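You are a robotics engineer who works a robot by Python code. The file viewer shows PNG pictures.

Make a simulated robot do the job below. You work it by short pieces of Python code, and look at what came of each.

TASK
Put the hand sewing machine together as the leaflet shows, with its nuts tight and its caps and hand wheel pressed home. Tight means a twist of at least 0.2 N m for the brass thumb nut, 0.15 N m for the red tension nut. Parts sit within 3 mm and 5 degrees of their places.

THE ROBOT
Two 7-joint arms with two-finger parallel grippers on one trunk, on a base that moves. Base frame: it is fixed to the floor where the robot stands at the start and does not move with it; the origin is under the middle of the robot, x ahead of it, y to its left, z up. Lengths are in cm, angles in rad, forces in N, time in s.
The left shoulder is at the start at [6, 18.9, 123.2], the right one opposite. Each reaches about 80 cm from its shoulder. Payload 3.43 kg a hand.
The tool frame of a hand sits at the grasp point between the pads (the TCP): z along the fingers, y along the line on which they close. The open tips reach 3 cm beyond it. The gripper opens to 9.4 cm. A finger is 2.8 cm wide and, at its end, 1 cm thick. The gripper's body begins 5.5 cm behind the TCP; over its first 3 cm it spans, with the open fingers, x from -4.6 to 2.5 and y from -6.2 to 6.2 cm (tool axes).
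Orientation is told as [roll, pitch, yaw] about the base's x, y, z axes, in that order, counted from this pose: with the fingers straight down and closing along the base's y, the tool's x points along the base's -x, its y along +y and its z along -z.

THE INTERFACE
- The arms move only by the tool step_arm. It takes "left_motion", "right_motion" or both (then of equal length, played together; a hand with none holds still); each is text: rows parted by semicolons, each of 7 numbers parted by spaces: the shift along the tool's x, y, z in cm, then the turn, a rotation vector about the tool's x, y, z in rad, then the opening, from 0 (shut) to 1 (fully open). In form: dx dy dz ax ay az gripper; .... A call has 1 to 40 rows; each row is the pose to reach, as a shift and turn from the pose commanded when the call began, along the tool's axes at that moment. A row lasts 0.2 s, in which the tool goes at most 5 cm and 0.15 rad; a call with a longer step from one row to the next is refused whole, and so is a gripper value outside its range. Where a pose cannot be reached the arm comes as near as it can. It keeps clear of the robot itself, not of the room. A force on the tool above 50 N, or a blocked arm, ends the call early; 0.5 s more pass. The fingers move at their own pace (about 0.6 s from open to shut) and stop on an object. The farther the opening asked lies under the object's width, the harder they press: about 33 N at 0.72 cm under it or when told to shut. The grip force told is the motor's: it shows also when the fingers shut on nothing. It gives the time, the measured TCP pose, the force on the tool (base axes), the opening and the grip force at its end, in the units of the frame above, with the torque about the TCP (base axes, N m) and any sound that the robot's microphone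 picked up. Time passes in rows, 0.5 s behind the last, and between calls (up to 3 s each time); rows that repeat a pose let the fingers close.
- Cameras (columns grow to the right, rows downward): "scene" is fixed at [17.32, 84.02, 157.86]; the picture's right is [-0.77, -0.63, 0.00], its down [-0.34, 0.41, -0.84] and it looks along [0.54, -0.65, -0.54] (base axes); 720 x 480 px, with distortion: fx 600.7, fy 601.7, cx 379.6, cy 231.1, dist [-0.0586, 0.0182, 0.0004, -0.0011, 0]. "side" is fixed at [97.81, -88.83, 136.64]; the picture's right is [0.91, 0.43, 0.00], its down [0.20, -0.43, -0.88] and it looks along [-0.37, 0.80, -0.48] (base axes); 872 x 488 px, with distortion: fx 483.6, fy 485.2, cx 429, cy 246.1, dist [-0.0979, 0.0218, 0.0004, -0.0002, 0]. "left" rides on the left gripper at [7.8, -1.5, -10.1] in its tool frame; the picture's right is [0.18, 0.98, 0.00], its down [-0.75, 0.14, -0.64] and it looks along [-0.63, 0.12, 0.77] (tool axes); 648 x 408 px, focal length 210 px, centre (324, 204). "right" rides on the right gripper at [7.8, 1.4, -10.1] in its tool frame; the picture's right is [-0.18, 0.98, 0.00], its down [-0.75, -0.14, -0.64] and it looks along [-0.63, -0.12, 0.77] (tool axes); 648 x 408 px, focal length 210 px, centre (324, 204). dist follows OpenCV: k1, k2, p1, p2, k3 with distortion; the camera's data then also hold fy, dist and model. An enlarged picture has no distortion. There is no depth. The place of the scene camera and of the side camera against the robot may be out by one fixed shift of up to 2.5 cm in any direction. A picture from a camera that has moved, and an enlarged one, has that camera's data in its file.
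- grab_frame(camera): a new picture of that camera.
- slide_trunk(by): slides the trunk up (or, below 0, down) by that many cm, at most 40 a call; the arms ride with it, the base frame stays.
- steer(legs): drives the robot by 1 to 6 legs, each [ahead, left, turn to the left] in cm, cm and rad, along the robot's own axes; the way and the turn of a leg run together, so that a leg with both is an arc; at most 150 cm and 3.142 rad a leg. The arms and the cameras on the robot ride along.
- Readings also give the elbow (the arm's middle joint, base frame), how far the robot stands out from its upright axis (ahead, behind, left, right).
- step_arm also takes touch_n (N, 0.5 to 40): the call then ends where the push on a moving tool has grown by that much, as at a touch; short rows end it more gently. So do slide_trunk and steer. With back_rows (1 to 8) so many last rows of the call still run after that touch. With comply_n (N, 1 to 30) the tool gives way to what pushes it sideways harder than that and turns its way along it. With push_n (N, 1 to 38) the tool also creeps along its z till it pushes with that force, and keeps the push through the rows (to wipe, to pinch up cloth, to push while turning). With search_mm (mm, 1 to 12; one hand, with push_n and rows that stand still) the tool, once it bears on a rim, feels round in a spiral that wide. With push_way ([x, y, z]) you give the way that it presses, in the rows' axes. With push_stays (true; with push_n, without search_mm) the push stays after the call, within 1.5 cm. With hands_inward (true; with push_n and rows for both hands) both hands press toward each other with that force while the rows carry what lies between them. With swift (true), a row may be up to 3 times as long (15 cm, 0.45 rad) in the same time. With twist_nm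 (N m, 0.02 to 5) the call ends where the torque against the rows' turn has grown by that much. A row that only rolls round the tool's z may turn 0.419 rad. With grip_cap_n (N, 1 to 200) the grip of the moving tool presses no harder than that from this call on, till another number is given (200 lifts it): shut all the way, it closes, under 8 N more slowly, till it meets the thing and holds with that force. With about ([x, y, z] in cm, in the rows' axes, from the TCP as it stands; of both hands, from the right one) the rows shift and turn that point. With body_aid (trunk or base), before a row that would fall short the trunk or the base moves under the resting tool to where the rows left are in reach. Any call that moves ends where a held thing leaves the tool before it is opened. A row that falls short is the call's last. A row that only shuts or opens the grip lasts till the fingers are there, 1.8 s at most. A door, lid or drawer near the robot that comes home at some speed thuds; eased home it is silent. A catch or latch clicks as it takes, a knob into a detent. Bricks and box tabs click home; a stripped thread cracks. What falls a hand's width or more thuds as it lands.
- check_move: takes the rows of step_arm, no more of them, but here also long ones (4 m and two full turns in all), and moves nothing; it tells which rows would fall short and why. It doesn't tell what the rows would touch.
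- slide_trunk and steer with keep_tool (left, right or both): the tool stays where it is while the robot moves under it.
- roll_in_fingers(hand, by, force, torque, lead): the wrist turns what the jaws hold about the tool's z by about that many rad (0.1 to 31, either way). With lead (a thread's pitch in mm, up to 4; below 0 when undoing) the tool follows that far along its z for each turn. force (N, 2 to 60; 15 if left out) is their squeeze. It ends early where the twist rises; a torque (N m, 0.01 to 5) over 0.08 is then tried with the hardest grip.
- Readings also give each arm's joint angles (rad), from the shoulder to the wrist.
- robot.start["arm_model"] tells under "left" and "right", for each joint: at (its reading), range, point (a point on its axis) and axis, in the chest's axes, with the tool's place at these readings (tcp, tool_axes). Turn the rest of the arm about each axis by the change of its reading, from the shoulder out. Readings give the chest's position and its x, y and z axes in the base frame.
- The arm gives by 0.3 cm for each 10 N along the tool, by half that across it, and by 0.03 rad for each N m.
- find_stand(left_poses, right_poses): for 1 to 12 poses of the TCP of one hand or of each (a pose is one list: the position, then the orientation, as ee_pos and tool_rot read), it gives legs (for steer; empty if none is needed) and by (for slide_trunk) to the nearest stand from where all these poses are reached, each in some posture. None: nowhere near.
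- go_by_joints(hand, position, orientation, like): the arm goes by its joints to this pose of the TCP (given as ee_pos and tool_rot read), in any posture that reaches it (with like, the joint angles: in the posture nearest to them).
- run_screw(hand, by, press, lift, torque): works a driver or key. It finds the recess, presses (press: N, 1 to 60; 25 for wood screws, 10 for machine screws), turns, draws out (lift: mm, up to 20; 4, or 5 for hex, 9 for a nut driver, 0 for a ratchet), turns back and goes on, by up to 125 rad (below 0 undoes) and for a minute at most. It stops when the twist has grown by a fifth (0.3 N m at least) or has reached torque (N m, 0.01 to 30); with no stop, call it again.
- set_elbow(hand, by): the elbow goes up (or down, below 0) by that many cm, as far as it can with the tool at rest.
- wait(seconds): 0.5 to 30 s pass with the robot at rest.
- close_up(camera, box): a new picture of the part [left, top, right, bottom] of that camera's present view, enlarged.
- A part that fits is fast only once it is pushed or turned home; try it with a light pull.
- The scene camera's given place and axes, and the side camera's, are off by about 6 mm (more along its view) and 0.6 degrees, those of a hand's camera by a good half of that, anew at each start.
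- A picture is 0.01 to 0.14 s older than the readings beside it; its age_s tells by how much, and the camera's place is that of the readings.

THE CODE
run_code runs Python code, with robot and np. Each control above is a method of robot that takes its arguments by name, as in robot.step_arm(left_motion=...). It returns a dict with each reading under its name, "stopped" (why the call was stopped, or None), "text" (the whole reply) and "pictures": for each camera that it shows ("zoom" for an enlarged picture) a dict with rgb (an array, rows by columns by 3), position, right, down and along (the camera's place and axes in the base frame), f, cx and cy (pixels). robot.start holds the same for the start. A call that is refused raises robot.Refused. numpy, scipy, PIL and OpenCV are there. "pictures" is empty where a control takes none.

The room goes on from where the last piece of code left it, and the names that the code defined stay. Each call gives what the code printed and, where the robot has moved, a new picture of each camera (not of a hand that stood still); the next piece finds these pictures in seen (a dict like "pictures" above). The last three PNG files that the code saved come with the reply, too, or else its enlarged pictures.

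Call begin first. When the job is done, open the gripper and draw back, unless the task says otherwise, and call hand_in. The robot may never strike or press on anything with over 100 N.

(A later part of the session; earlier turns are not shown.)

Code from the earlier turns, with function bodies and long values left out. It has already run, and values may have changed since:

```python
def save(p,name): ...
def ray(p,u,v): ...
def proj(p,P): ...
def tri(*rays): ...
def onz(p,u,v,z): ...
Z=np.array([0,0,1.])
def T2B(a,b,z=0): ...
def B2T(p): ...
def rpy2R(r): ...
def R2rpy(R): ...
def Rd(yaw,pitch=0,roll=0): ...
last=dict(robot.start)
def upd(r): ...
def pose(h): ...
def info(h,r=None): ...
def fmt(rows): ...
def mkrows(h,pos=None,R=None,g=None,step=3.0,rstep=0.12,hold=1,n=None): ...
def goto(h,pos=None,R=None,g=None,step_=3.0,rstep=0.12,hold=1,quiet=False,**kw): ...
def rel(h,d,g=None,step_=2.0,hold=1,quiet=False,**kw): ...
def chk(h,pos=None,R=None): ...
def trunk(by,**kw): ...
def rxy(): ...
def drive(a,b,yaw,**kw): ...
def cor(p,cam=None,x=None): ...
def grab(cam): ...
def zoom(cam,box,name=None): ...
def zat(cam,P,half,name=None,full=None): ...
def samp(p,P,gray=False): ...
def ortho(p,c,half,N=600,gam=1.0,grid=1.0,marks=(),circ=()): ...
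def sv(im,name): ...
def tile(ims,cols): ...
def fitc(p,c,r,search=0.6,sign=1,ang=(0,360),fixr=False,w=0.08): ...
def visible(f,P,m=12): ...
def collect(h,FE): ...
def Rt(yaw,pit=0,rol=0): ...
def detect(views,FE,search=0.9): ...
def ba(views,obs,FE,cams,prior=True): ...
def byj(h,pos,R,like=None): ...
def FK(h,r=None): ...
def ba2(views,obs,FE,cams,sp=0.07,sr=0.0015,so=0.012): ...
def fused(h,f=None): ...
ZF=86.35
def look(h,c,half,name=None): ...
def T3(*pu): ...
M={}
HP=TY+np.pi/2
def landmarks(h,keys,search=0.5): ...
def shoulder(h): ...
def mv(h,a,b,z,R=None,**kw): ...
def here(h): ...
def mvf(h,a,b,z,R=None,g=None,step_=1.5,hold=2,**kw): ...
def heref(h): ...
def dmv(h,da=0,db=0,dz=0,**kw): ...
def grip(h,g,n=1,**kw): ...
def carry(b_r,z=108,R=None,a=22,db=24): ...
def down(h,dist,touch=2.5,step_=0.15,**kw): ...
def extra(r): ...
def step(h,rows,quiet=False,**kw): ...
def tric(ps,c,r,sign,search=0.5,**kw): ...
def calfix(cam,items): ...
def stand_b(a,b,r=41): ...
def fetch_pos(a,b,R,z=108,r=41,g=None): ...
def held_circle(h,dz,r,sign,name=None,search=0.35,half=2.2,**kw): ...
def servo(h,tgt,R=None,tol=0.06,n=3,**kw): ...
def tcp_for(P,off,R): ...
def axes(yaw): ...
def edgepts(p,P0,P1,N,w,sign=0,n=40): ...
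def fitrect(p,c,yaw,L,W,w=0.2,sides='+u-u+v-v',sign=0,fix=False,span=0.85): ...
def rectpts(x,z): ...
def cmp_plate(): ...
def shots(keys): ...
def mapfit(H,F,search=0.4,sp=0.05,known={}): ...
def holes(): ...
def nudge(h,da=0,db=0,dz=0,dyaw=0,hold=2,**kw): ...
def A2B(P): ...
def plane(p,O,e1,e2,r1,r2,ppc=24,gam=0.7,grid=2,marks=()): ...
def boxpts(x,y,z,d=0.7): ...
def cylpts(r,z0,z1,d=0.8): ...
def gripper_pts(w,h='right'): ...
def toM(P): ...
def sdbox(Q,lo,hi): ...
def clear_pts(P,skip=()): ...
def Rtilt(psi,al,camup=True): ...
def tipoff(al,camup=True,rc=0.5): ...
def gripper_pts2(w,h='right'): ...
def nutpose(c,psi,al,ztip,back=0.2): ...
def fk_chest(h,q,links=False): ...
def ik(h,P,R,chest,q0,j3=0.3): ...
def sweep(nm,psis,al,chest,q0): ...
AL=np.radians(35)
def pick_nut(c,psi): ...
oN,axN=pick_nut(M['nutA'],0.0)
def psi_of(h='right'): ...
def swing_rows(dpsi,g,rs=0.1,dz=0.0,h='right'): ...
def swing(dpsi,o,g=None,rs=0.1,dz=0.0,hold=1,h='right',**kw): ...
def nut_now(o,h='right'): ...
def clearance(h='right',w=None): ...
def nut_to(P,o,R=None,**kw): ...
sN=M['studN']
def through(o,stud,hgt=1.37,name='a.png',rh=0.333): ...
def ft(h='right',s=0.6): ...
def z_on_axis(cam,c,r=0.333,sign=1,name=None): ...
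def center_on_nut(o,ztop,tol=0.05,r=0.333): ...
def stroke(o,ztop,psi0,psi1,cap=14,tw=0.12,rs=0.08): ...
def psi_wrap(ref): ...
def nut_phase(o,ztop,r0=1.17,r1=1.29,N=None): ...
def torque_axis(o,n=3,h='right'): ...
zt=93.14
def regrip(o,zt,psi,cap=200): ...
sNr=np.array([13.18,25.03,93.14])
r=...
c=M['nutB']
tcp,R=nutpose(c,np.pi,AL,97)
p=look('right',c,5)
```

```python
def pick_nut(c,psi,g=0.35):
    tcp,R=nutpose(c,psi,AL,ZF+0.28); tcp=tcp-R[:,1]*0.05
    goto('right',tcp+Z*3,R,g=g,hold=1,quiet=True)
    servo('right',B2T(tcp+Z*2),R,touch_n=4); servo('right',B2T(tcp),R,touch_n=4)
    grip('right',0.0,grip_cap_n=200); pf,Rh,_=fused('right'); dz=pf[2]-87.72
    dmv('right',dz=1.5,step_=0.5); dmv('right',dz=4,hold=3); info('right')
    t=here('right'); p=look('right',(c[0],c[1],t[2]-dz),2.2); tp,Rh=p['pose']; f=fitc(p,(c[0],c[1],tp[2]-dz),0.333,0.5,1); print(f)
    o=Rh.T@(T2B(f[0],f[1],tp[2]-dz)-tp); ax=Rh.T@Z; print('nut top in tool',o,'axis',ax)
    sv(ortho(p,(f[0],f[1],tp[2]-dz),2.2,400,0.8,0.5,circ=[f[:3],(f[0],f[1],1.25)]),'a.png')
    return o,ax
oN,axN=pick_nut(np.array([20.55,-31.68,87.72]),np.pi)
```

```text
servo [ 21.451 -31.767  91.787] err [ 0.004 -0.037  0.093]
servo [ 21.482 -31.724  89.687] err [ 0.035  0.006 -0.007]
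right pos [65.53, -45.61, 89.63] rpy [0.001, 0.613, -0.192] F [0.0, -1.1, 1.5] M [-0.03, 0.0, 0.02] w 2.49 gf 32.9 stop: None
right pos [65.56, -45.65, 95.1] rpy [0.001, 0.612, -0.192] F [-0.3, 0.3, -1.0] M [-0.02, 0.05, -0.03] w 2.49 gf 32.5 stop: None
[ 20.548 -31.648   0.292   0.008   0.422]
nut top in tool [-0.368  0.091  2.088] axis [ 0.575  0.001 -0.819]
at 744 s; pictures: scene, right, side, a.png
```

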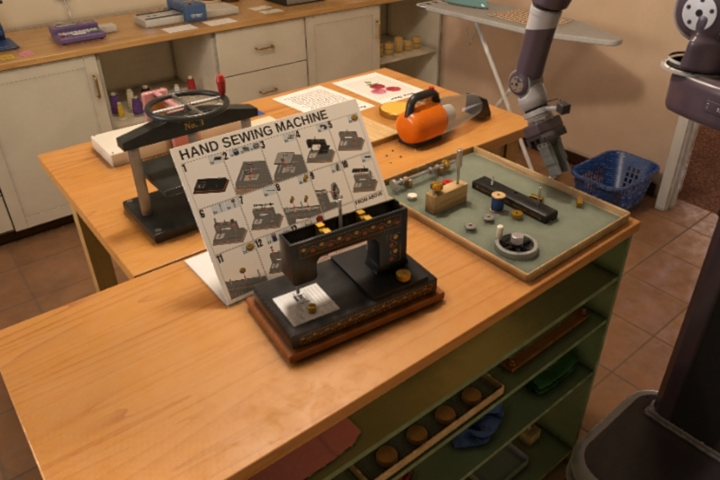

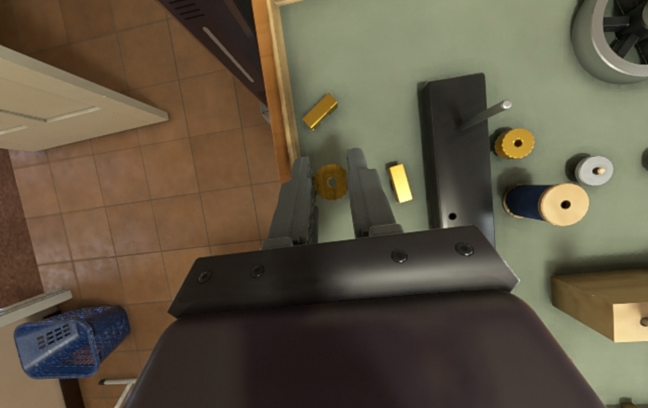

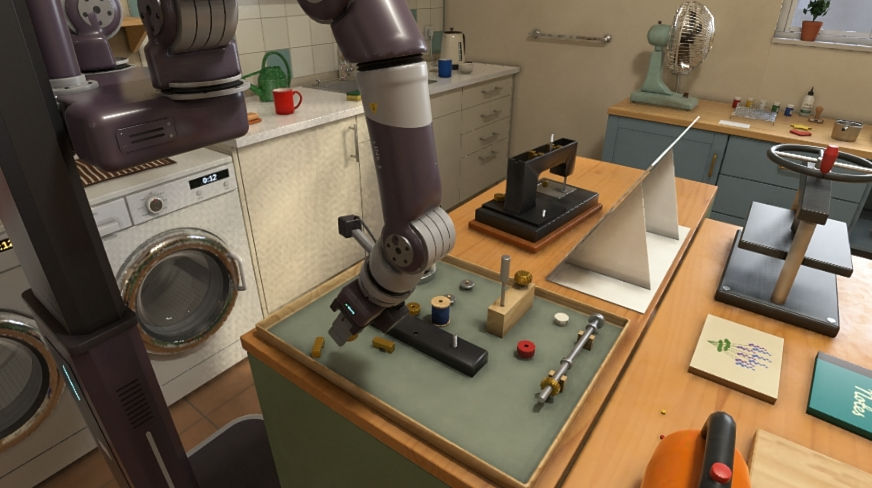

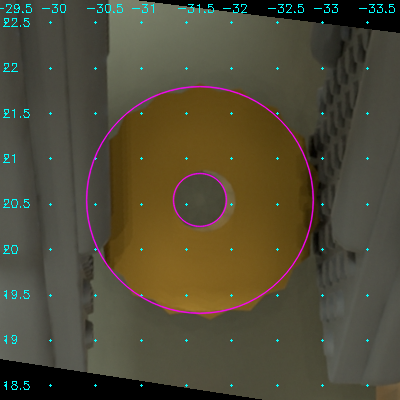

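```python
oN=oN+np.array([0.025,-0.045,0.015])
trunk(5.5); dmv('right',da=-2,dz=3,hold=1); print(nut_now(oN),last['right_joint angles'])
drive(-23,2,HP); print(nut_now(oN),clearance())
sF=M['studF']; ALc=np.arcsin(axN[0]); R=Rtilt(np.radians(173),ALc)
B_,F_=gripper_pts2(2.5)
for P in [(18.5,8,101.5),(26,8,97),(26,15,97),(26,20,97),(26,23.6,97),(25.07,23.6,95)]:
    tp=T2B(*P)-R@oN; print(P,clear_pts(B_@R.T+tp),clear_pts(F_@R.T+tp))
goto('right',T2B(26,nut_now(oN)[1],97)-R@oN,R,step_=1.5,hold=2,quiet=True); print(nut_now(oN),last['right_joint angles'],clearance())
```

```text
chest [19.78, -42.71, 140.2] None
[ 18.307 -31.46  101.557] [1.559, 0.99, 0.499, 1.529, 0.003, 0.733, 0.002]
robot at [-23.022   1.927] 1.368 None
[ 19.379   7.979 101.598] ((np.float64(8.624956871533428), 'pillar'), (np.float64(9.5979314466859), 'pillar'))
(18.5, 8, 101.5) (np.float64(9.045731222246099), 'pillar') (np.float64(9.867074013116369), 'pillar')
(26, 8, 97) (np.float64(5.301369914997284), 'leaf') (np.float64(8.276365033572759), 'bed')
(26, 15, 97) (np.float64(5.188982484204361), 'leaf') (np.float64(4.547648598820684), 'foot')
(26, 20, 97) (np.float64(5.336218254798798), 'leaf') (np.float64(3.167026676756537), 'pillar')
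(26, 23.6, 97) (np.float64(5.434651518484441), 'leaf') (np.float64(2.7271288088629477), 'pillar')
(25.07, 23.6, 95) (np.float64(5.045456459872479), 'leaf') (np.float64(1.8040979934594645), 'pillar')
[25.995  8.217 96.965] [1.599, 1.276, 0.356, 1.19, 0.066, 0.925, 0.035] ((np.float64(5.3675861528559885), 'leaf'), (np.float64(8.03995086896595), 'bed'))
at 750 s; pictures: scene, right, left, side
```

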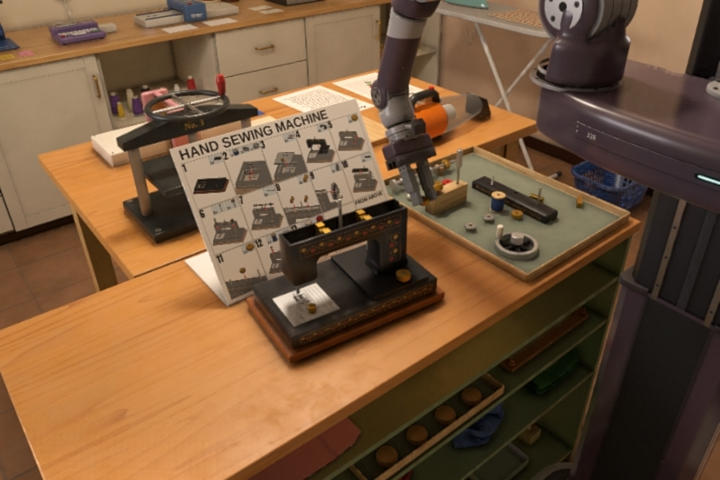

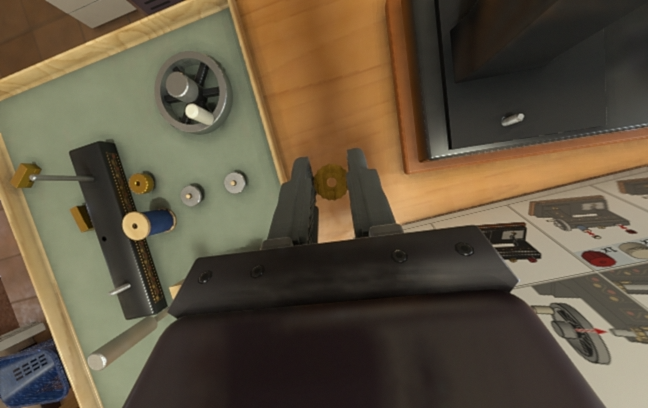

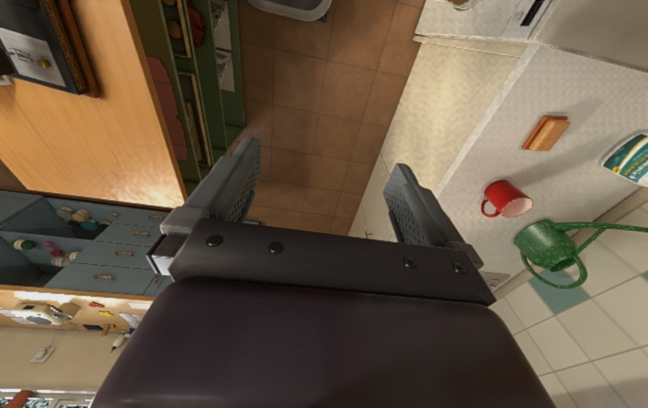

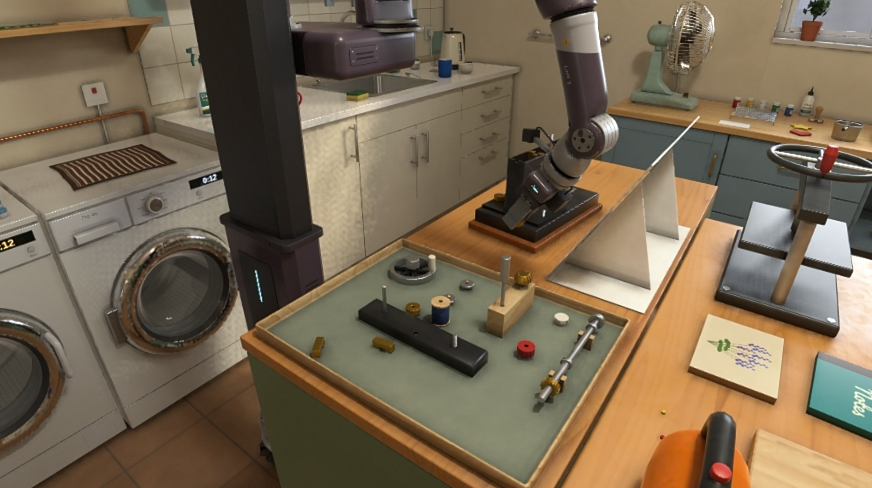

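```python
drive(-23,15.5,HP,touch_n=5); print(nut_now(oN),clearance())
p=look('right',sF,1.5); f=fitc(p,sF,0.2,0.4,-1); print('stud',f)
nut_to((f[0],f[1],94.8),oN,R,touch_n=3); print(clearance(),last['right_joint angles'])
swing(np.radians(36),oN,hold=2,touch_n=4); print(clearance(),last['right_joint angles'])
d=through(oN,sF)
b=zat('side',T2B(*sF)+Z*6,14,'b.png')
```

```text
robot at [-22.979  15.677] 1.369 None
[25.983 21.753 97.006] ((np.float64(5.462651079786502), 'leaf'), (np.float64(2.930218198844204), 'pillar'))
stud [24.951 23.283  0.123  0.009  0.381]
servo [25.729 23.108 96.686] err [-0.137 -0.016 -0.033]
((np.float64(5.191237330593793), 'leaf'), (np.float64(1.5741897750000797), 'pillar')) [1.562, 1.326, 0.372, 1.168, 0.094, 0.883, 0.044]
((np.float64(2.0754292778291434), 'arm'), (np.float64(0.6200847747228364), 'pillar')) [1.368, 1.311, 0.391, 1.183, -0.236, 0.862, -0.099]
nut top [24.864 23.297 94.785] fit [24.864 23.297  0.336  0.     0.953] stud [24.895 23.414  0.2    0.025  0.922] -> diff [0.031 0.117]
at 759 s; pictures: scene, right, left, side, a.png, b.png
```

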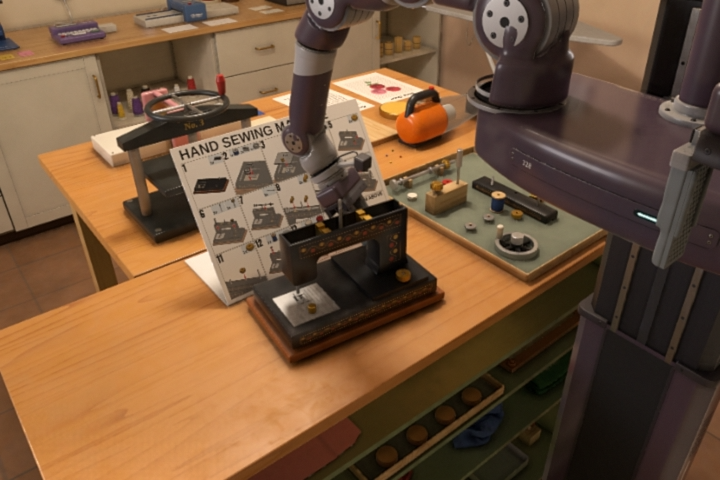

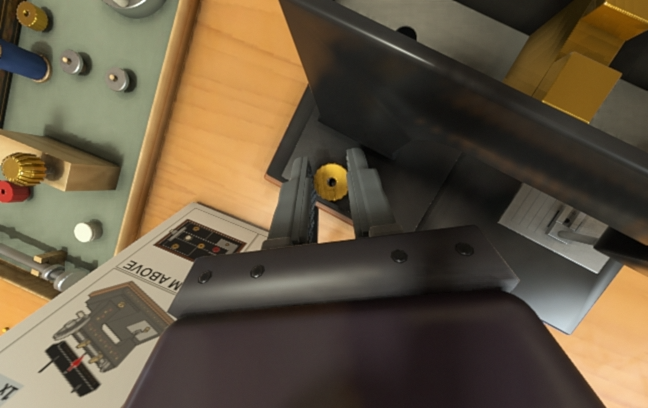

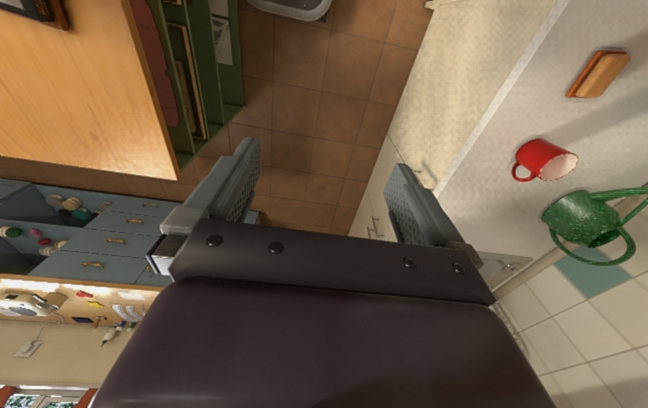

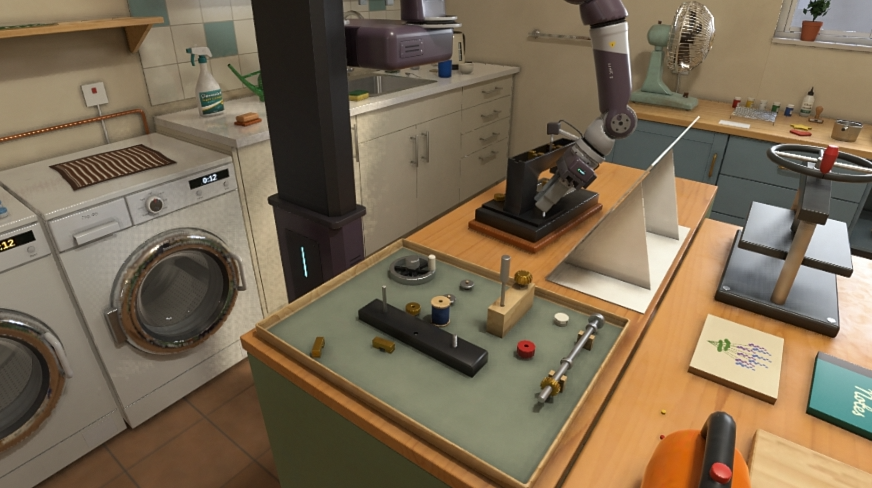

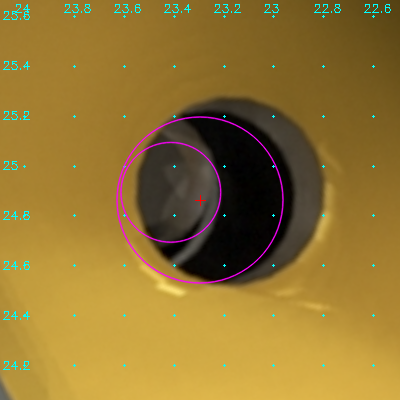

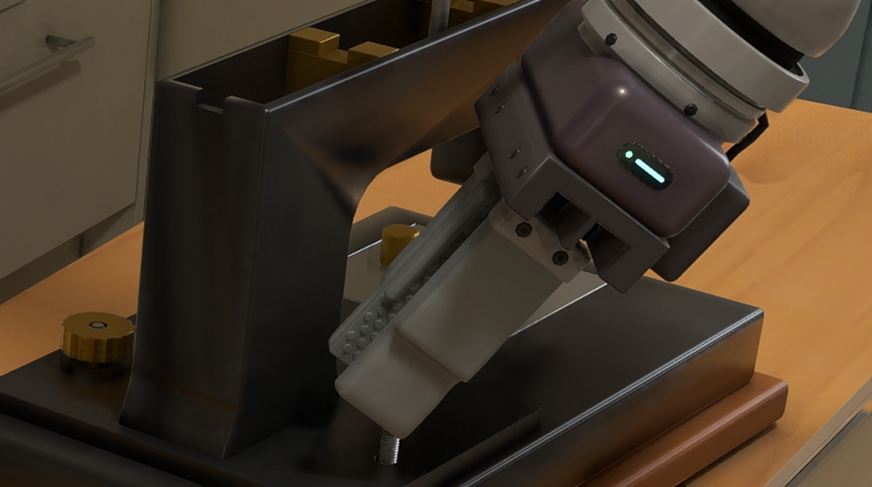

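```python
dmv('right',0.04,0.26,0,hold=2)
d=through(oN,sF)
```

```text
nut top [24.842 23.489 94.886] fit [24.85  23.516  0.336  0.003  0.906] stud [24.962 23.556  0.2    0.004  0.868] -> diff [0.12  0.067]
at 759 s; pictures: scene, side, a.png
```

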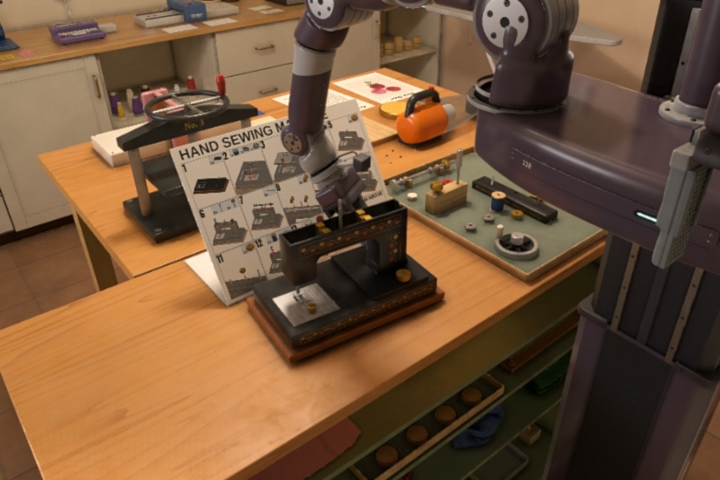

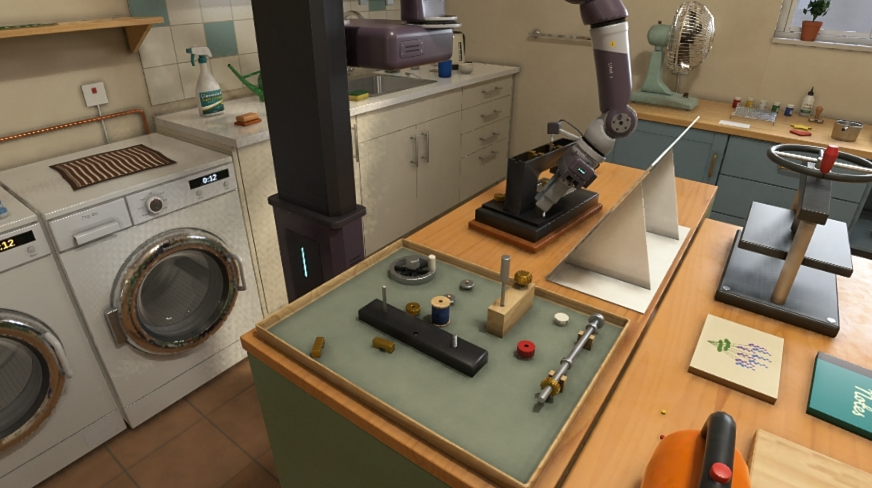

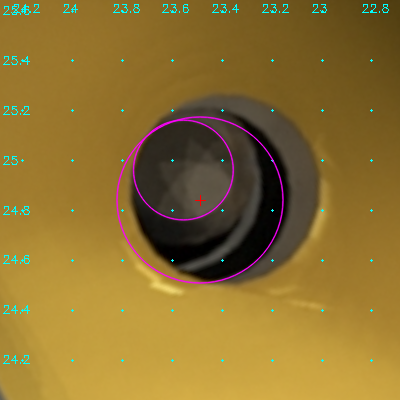

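```python
dmv('right',0.1,0.06,0,hold=1)
down('right',1.6,3.0,0.06); print(nut_now(oN),ft())
d=through(oN,sF)
if nut_now(oN)[2]<93.9:
    r=swing(np.radians(-70),oN,rs=0.05,twist_nm=0.15,hold=2); print(round(np.degrees(psi_of())),nut_now(oN),ft(),clearance(),last['right_joint angles'])
b=zat('side',T2B(*sF),5,'b.png')
```

```text
stop: stopped in row 24 (right hand): the force on the tool changed by as much as was asked; the
at [25.763 23.939 95.527] F [-1.6, -1.5, 0.5] touched
[24.932 23.532 93.606] (array([-1.077, -1.237, -0.1  ]), array([-0.053,  0.01 ,  0.02 ]))
nut top [24.932 23.532 93.606] fit [24.894 23.548  0.335  0.     0.992] stud [24.899 23.537  0.2    0.004  0.997] -> diff [-0.033  0.005]
139 [25.086 23.647 93.43 ] (array([ 0.367,  3.237, -1.   ]), array([ 0.071,  0.004, -0.02 ])) ((np.float64(2.785668442530195), 'pillar'), (np.float64(0.6357317679180028), 'foot')) [1.726, 1.309, 0.438, 1.196, 0.445, 0.785, 0.145]
at 772 s; pictures: scene, right, side, a.png, b.png
```

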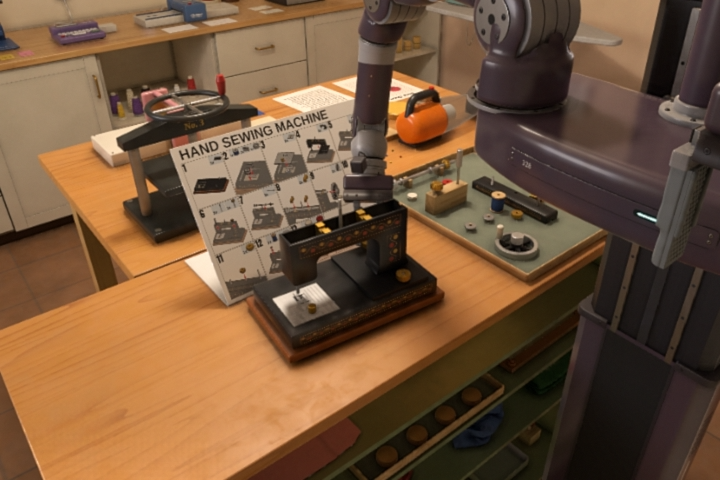

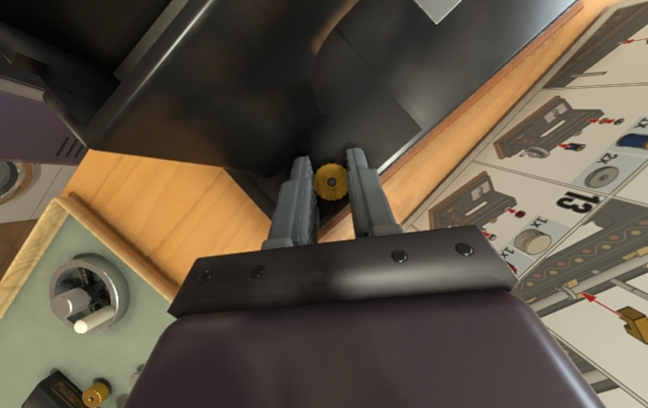

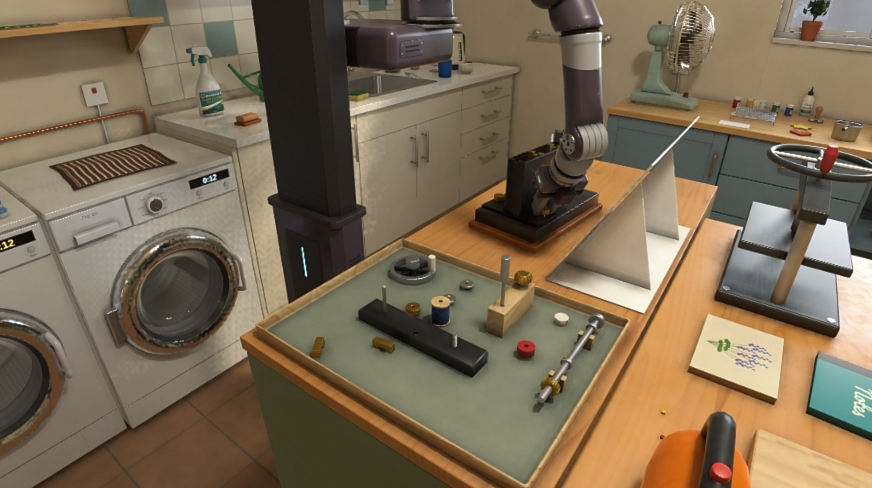

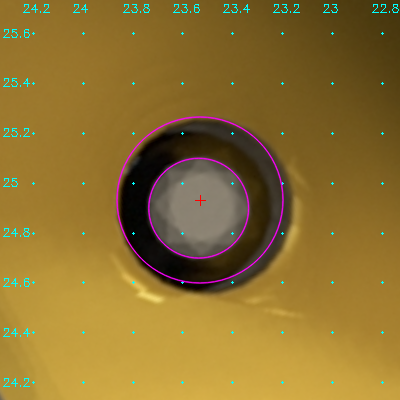

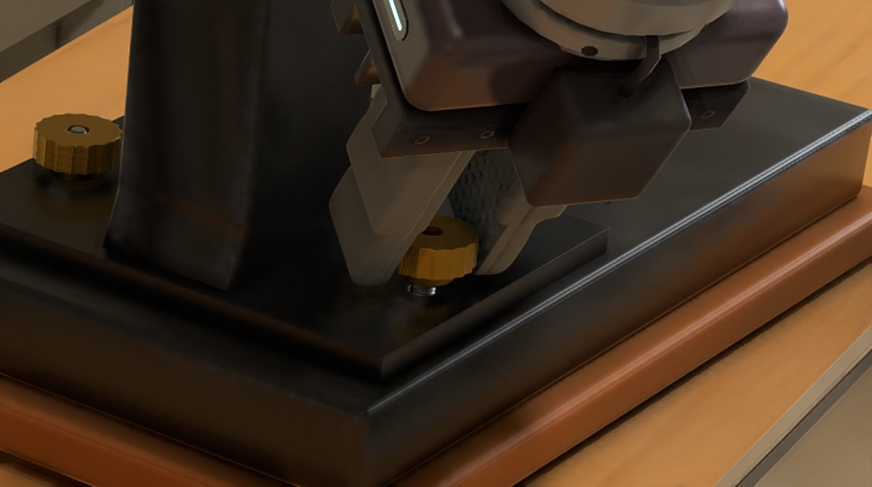

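```python
oN=np.array([-0.30,0.055,2.19]); zt=93.5
zs0=z_on_axis('side',(sF[0],sF[1],93.5)); print(zs0)
for i in range(17):
    s=stroke(oN,zt,208,136); zz=z_on_axis('side',(sF[0],sF[1],zt),name='a.png'); print('   z %.3f %.2f'%zz)
    zt-=0.02
    if s: break
print(zt,clearance(),ft())
```

```text
(np.float64(93.46365060000026), np.float64(0.6974881867776133))
turned -73 e [ 0.029 -0.039  0.02 ] F [2.7 3.5 1.9] M [0.14, -0.15, 0.0] w 2.54 gf 12.0
   z 93.442 0.88
turned -73 e [ 0.063  0.095 -0.039] F [ 1.9 -3.9  0.2] M [-0.06, -0.11, 0.01] w 2.53 gf 13.5
   z 93.419 0.79
turned -72 e [-0.035 -0.062  0.003] F [0.3 4.8 0.2] M [0.17, -0.09, 0.02] w 2.52 gf 12.8
   z 93.395 0.85
turned -73 e [-0.007  0.088  0.054] F [2.4 1.2 0.6] M [0.14, -0.17, 0.0] w 2.55 gf 12.2
   z 93.382 0.92
turned -73 e [-0.062  0.    -0.004] F [ 1.5 -0.5 -0.3] M [0.01, -0.08, -0.06] w 2.53 gf 11.8
   z 93.359 0.64
turned -72 e [-0.052 -0.079  0.006] F [ 2.5  6.1 -0.6] M [0.21, -0.15, -0.01] w 2.53 gf 11.7
   z 93.343 0.93
turned -73 e [ 0.003 -0.012  0.001] F [2.2 5.6 0.1] M [0.08, -0.01, 0.0] w 2.49 gf 13.2
   z 93.319 0.84
turned -72 e [ 0.001 -0.025  0.11 ] F [ 1.1 -0.8  1.1] M [-0.04, -0.02, -0.01] w 2.52 gf 12.8
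   z 93.299 0.46
turned -71 e [0.033 0.06  0.066] F [2.4 3.8 2.4] M [0.19, -0.12, -0.02] w 2.55 gf 12.6
   z 93.286 0.50
turned -73 e [-0.027  0.005  0.009] F [3.1 0.4 0.6] M [0.04, -0.07, 0.05] w 2.5 gf 12.5
   z 93.273 0.39
turned -72 e [-0.04   0.09   0.027] F [2.2 0.8 1.7] M [0.0, 0.07, -0.03] w 2.53 gf 12.4
   z 93.270 0.32
turned -72 e [-0.019 -0.036 -0.077] F [ 2.2 -0.5  0.9] M [0.03, -0.11, -0.02] w 2.52 gf 13.1
   z 93.286 0.31
turned -72 e [ 0.068  0.034 -0.086] F [2.3 5.7 3. ] M [0.08, 0.05, -0.06] w 2.52 gf 13.2
   z 93.211 0.36
turned -73 e [ 0.011 -0.034  0.024] F [4.4 2.7 0.1] M [-0.01, 0.0, -0.04] w 2.53 gf 12.9
   z 93.195 0.40
turned -72 e [ 0.036  0.061 -0.045] F [0.9 3.5 1.8] M [0.08, -0.03, 0.02] w 2.49 gf 12.6
   z 93.163 0.35
turned -72 e [ 0.133 -0.007 -0.007] F [ 3.8 -1.4  0.3] M [-0.04, -0.02, -0.02] w 2.5 gf 12.7
   z 93.131 0.33
turned -73 e [ 0.041  0.017 -0.081] F [3.  2.5 1.9] M [0.04, -0.07, -0.01] w 2.51 gf 13.3
   z 93.106 0.52
93.16000000000007 ((np.float64(2.939945536994229), 'pillar'), (np.float64(0.4711079399899063), 'foot')) (array([2.428, 2.632, 1.4  ]), array([ 0.037, -0.033,  0.   ]))
at 925 s; pictures: scene, right, side, a.png
```

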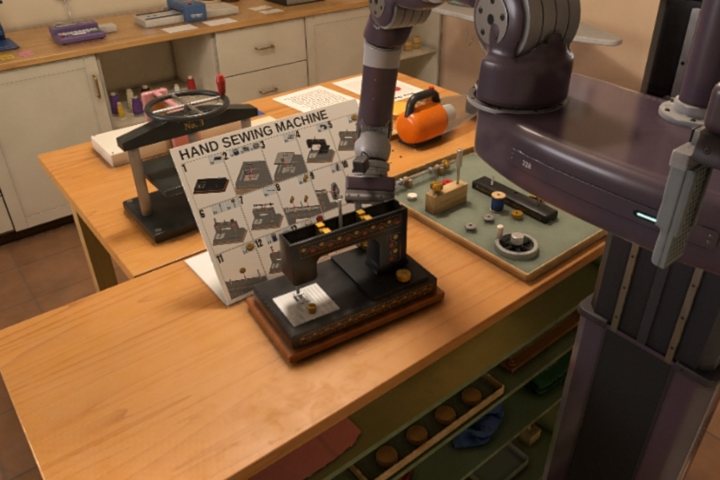

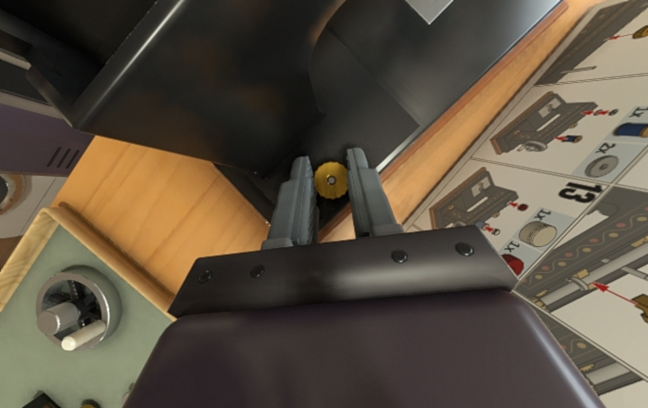

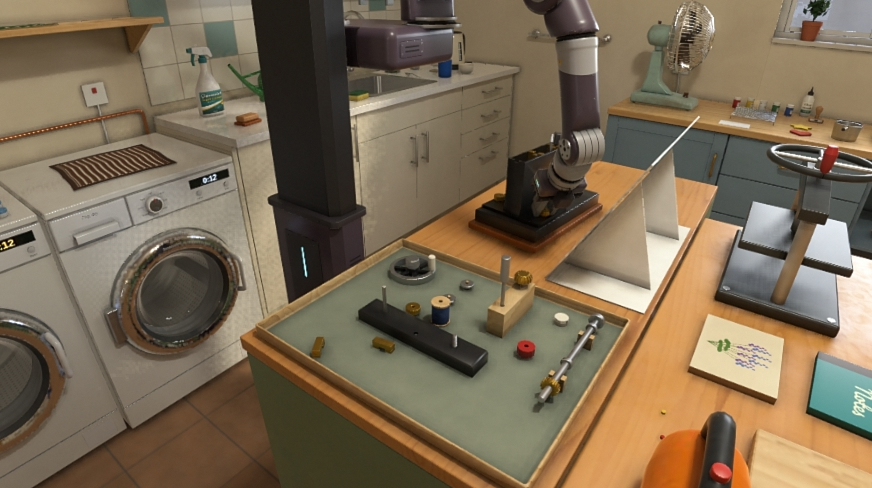

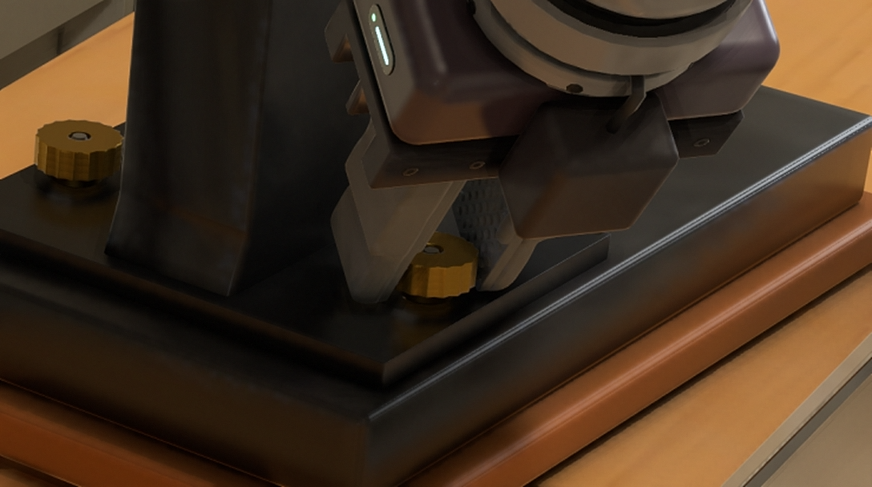

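```python
zt=93.14
for i in range(4):
    s=stroke(oN,zt,208,136,cap=200,tw=0.15,rs=0.06)
    if s: break
def tighten(o,zt,psi0,psi1,target=0.3,maxn=3,ph=lambda o,zt:nut_phase(o,zt,N=18)[1]):
    for k in range(maxn):
        regrip(o,zt,psi0); p0=ph(o,zt); print('regrip',p0)
        while np.degrees(psi_wrap(psi0))>psi1+6:
            r=swing(np.radians(-7),o,rs=0.065,twist_nm=0.4,hold=1); p1=ph(o,zt); dp=(p1-p0+13)%20-13; p0=p1
            F=np.array(r['right_ft_force']); T=r['right_moment'][2]-np.cross(pose('right')[1]@o/100,F)[2]
            print(round(np.degrees(psi_wrap(psi0)),1),'T %.2f'%T,'w',r['right_gripper_width'],'nut moved %.1f'%dp)
            if T>=target or r['stopped']: return True
    return False
print(tighten(oN,zt,208,136,0.32))
p=look('right',nut_now(oN),2.5,'a.png')
```

```text
turned -72 e [ 0.027  0.013 -0.022] F [ 1.   3.4 -0.1] M [0.04, -0.03, 0.0] w 2.45 gf 33.0
turned -72 e [-0.097 -0.02  -0.053] F [4.3 4.4 4.8] M [0.02, 0.03, 0.04] w 2.46 gf 33.1
  stop: stopped in row 3 (right hand): the torque grew by the amount asked; the commanded pose is 
  >> stopped in row 3 (right hand): the torque grew by the amount asked; the commanded pose is now the measured one
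turned -6 e [-0.022 -0.033  0.041] F [-2.4 -0.1  1.3] M [-0.03, 0.05, -0.04] w 2.45 gf 32.2
regrip 1.8
201.4 T 0.15 w 2.41 nut moved -6.6
193.9 T 0.12 w 2.41 nut moved -7.4
187.1 T 0.14 w 2.41 nut moved -7.2
180.0 T 0.13 w 2.41 nut moved -7.3
173.2 T 0.15 w 2.41 nut moved -7.0
165.8 T 0.20 w 2.41 nut moved -7.2
158.9 T 0.23 w 2.41 nut moved -7.0
152.1 T 0.21 w 2.41 nut moved -7.1
144.8 T 0.19 w 2.41 nut moved -7.0
137.9 T 0.26 w 2.41 nut moved -7.0
regrip -8.9
201.2 T 0.16 w 2.44 nut moved -6.7
194.5 T 0.32 w 2.42 nut moved -7.1
True
at 971 s; pictures: scene, right, side, a.png
```

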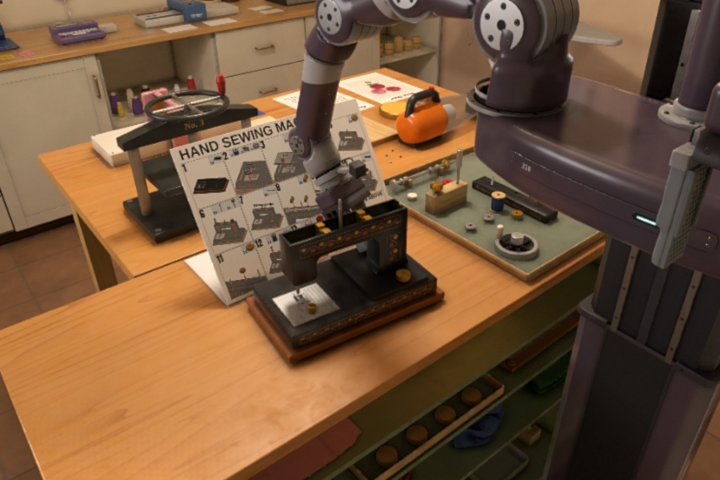

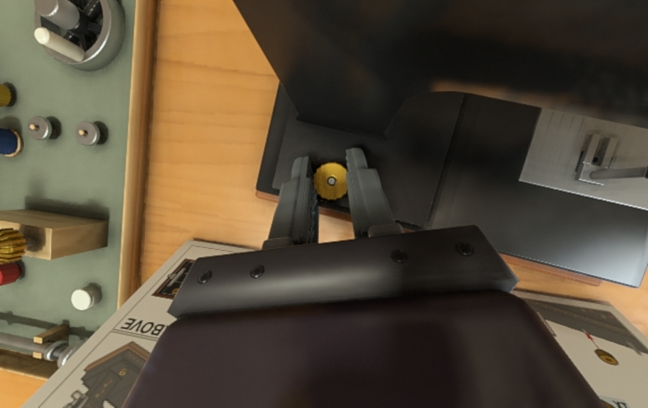

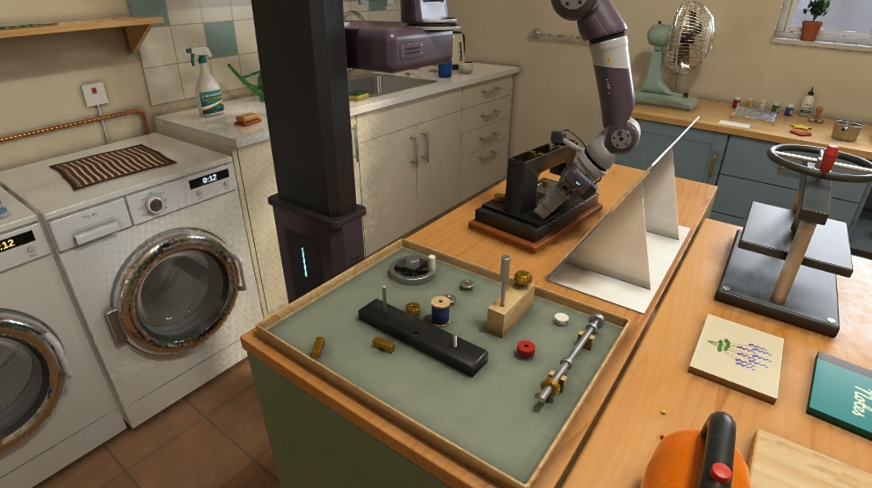

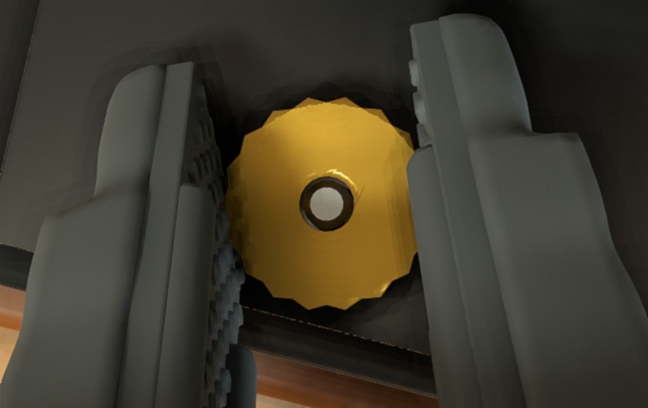

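```python
p0=nut_phase(oN,zt,N=18)[1]
for i in range(2):
    r=swing(np.radians(-7),oN,rs=0.065,twist_nm=0.4,hold=1); p1=nut_phase(oN,zt,N=18)[1]; print(r['right_moment'],r['right_ft_force'],(p1-p0+13)%20-13); p0=p1
print(torque_axis(oN,3))
grip('right',0.36,1,quiet=True); print('open',nut_phase(oN,zt,N=18))
swing(np.radians(173)-psi_wrap(173),oN,rs=0.1)
dmv('right',da=0.6,dz=2.6,step_=1,hold=1); print(clearance(),nut_now(oN))
drive(-23,0,HP,touch_n=5)
print(nut_now(oN),clearance())
a=zat('side',T2B(19,24.3,92.5),8,'a.png'); print(z_on_axis('side',(sF[0],sF[1],93.1)),z_on_axis('side',(sN[0],sN[1],93.1)))
```

```text
[0.05, -0.02, 0.3] [2.6, 2.4, 1.3] -6.8
[0.01, 0.02, 0.29] [1.9, 3.5, 0.8] -2.8000000000000007
(np.float64(0.2584517809381666), array([1.54, 3.72, 1.88]))
open (18, 7.5, np.float64(6.3), array([0.02, 0.08]))
((np.float64(3.992603724627594), 'leaf'), (np.float64(2.179931938310567), 'pillar')) [25.411 23.551 95.6  ]
robot at [-22.967  -0.469] 1.371 None
[25.378  7.736 95.717] ((np.float64(4.039244468063211), 'leaf'), (np.float64(7.438719332555458), 'bed'))
(np.float64(92.94726772005347), np.float64(0.42956747118602095)) (np.float64(93.11111696273449), np.float64(0.730864657154285))
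at 981 s; pictures: scene, right, left, side, a.png
```

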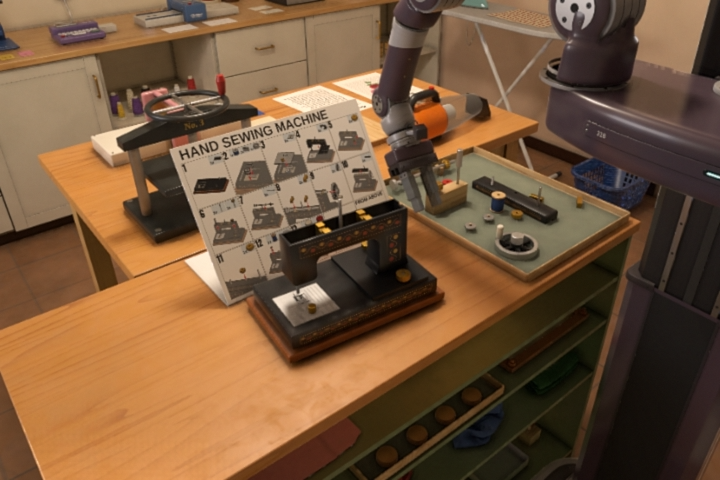

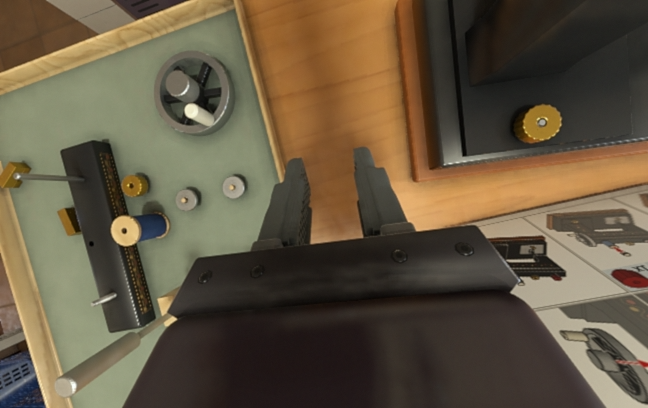

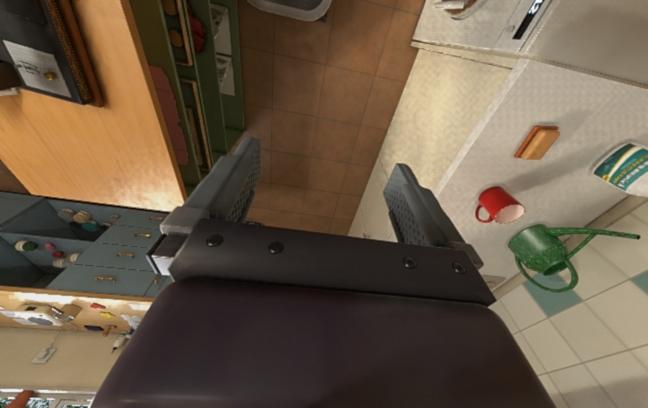

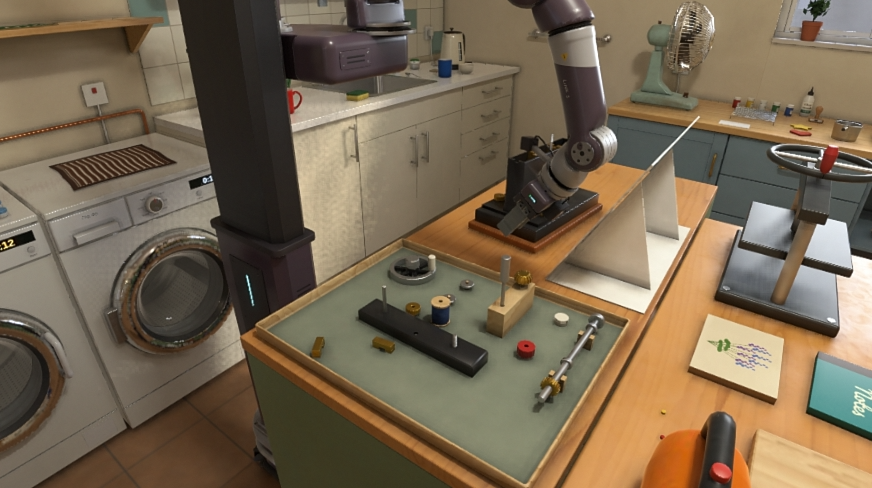

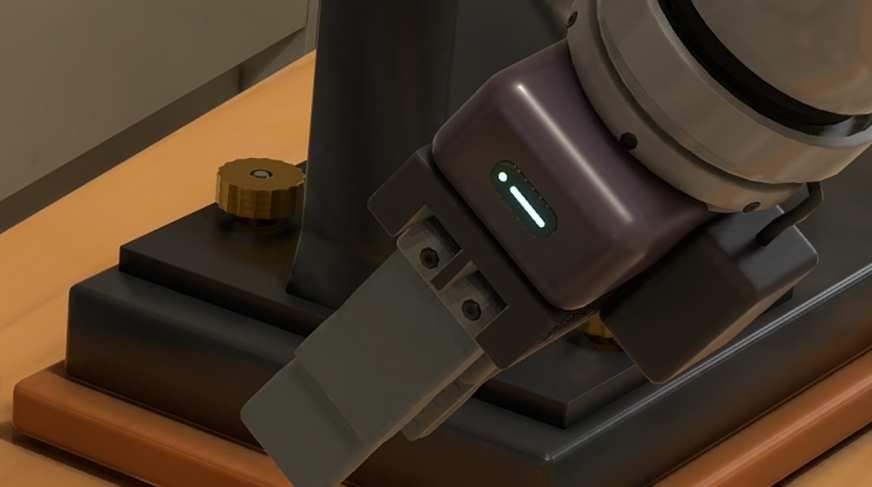

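```python
dmv('right',da=-3,dz=8,step_=2,hold=0)
mv('right',26,6,114,Rt(0),rstep=0.08,hold=0,g=1); print(last['right_joint angles'])
trunk(-5); drive(-26,-28,HP)
NB=[];BV=[]
mv('right',40.5,-11.7,108,Rt(0),hold=3); print(last['right_joint angles'])
NB.append(look('right',(33.73,-10.73,99.8),1.5)); BV.append(look('right',(33.83,-3.68,93.2),2.2))
mv('right',33.8,-4,107,Rt(1.57),hold=3); print(last['right_joint angles'])
NB.append(look('right',(33.73,-10.73,99.8),1.5)); BV.append(look('right',(33.83,-3.68,93.2),2.2))
mv('right',33.8,2,107,Rt(1.57),hold=3)
BV.append(look('right',(33.83,-3.68,93.2),2.2))
mv('right',33.8,-10.7,107,Rt(1.57),hold=3)
NB.append(look('right',(33.73,-10.73,99.8),1.5)); BV.append(look('right',(33.83,-3.68,93.2),2.2))
sv(tile([ortho(p,(33.73,-10.73,99.8),1.5,240,0.7,0.5) for p in NB]+[np.zeros((240,240,3),np.uint8)]+[ortho(p,(33.83,-3.68,93.4),1.8,240,0.7,0.5) for p in BV],4),'a.png')
def sideview(cam,c,half,zr,ppc=50,grid=0.5,gam=0.7):
    P=T2B(c[0],c[1],(zr[0]+zr[1])/2); p=zat(cam,P,max(half,(zr[1]-zr[0])*0.75)); d=P-p['position']; d[2]=0; d/=np.linalg.norm(d); e1=np.cross(d,Z)
    return plane(p,T2B(c[0],c[1],0),e1,-Z,(-half,half),(-zr[1],-zr[0]),ppc,gam,grid)
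sv(tile([sideview('scene',(33.73,-10.73),3,(85.5,101),45,1),sideview('side',(33.73,-10.73),3,(85.5,101),45,1),sideview('scene',(33.83,-3.68),3,(85.5,101),45,1),sideview('side',(33.83,-3.68),3,(85.5,101),45,1)],4),'b.png')
```

```text
[1.564, 0.398, 0.583, 1.958, 0.014, 0.199, -0.007]
chest [28.14, -6.01, 134.99] None
robot at [-26.086 -28.101] 1.367 None
[1.353, 0.929, 0.257, 1.264, 0.003, 0.691, 0.216]
[1.15, 0.819, 0.354, 1.417, -0.005, 0.553, -1.152]
at 996 s; pictures: scene, right, left, side, a.png, b.png
```

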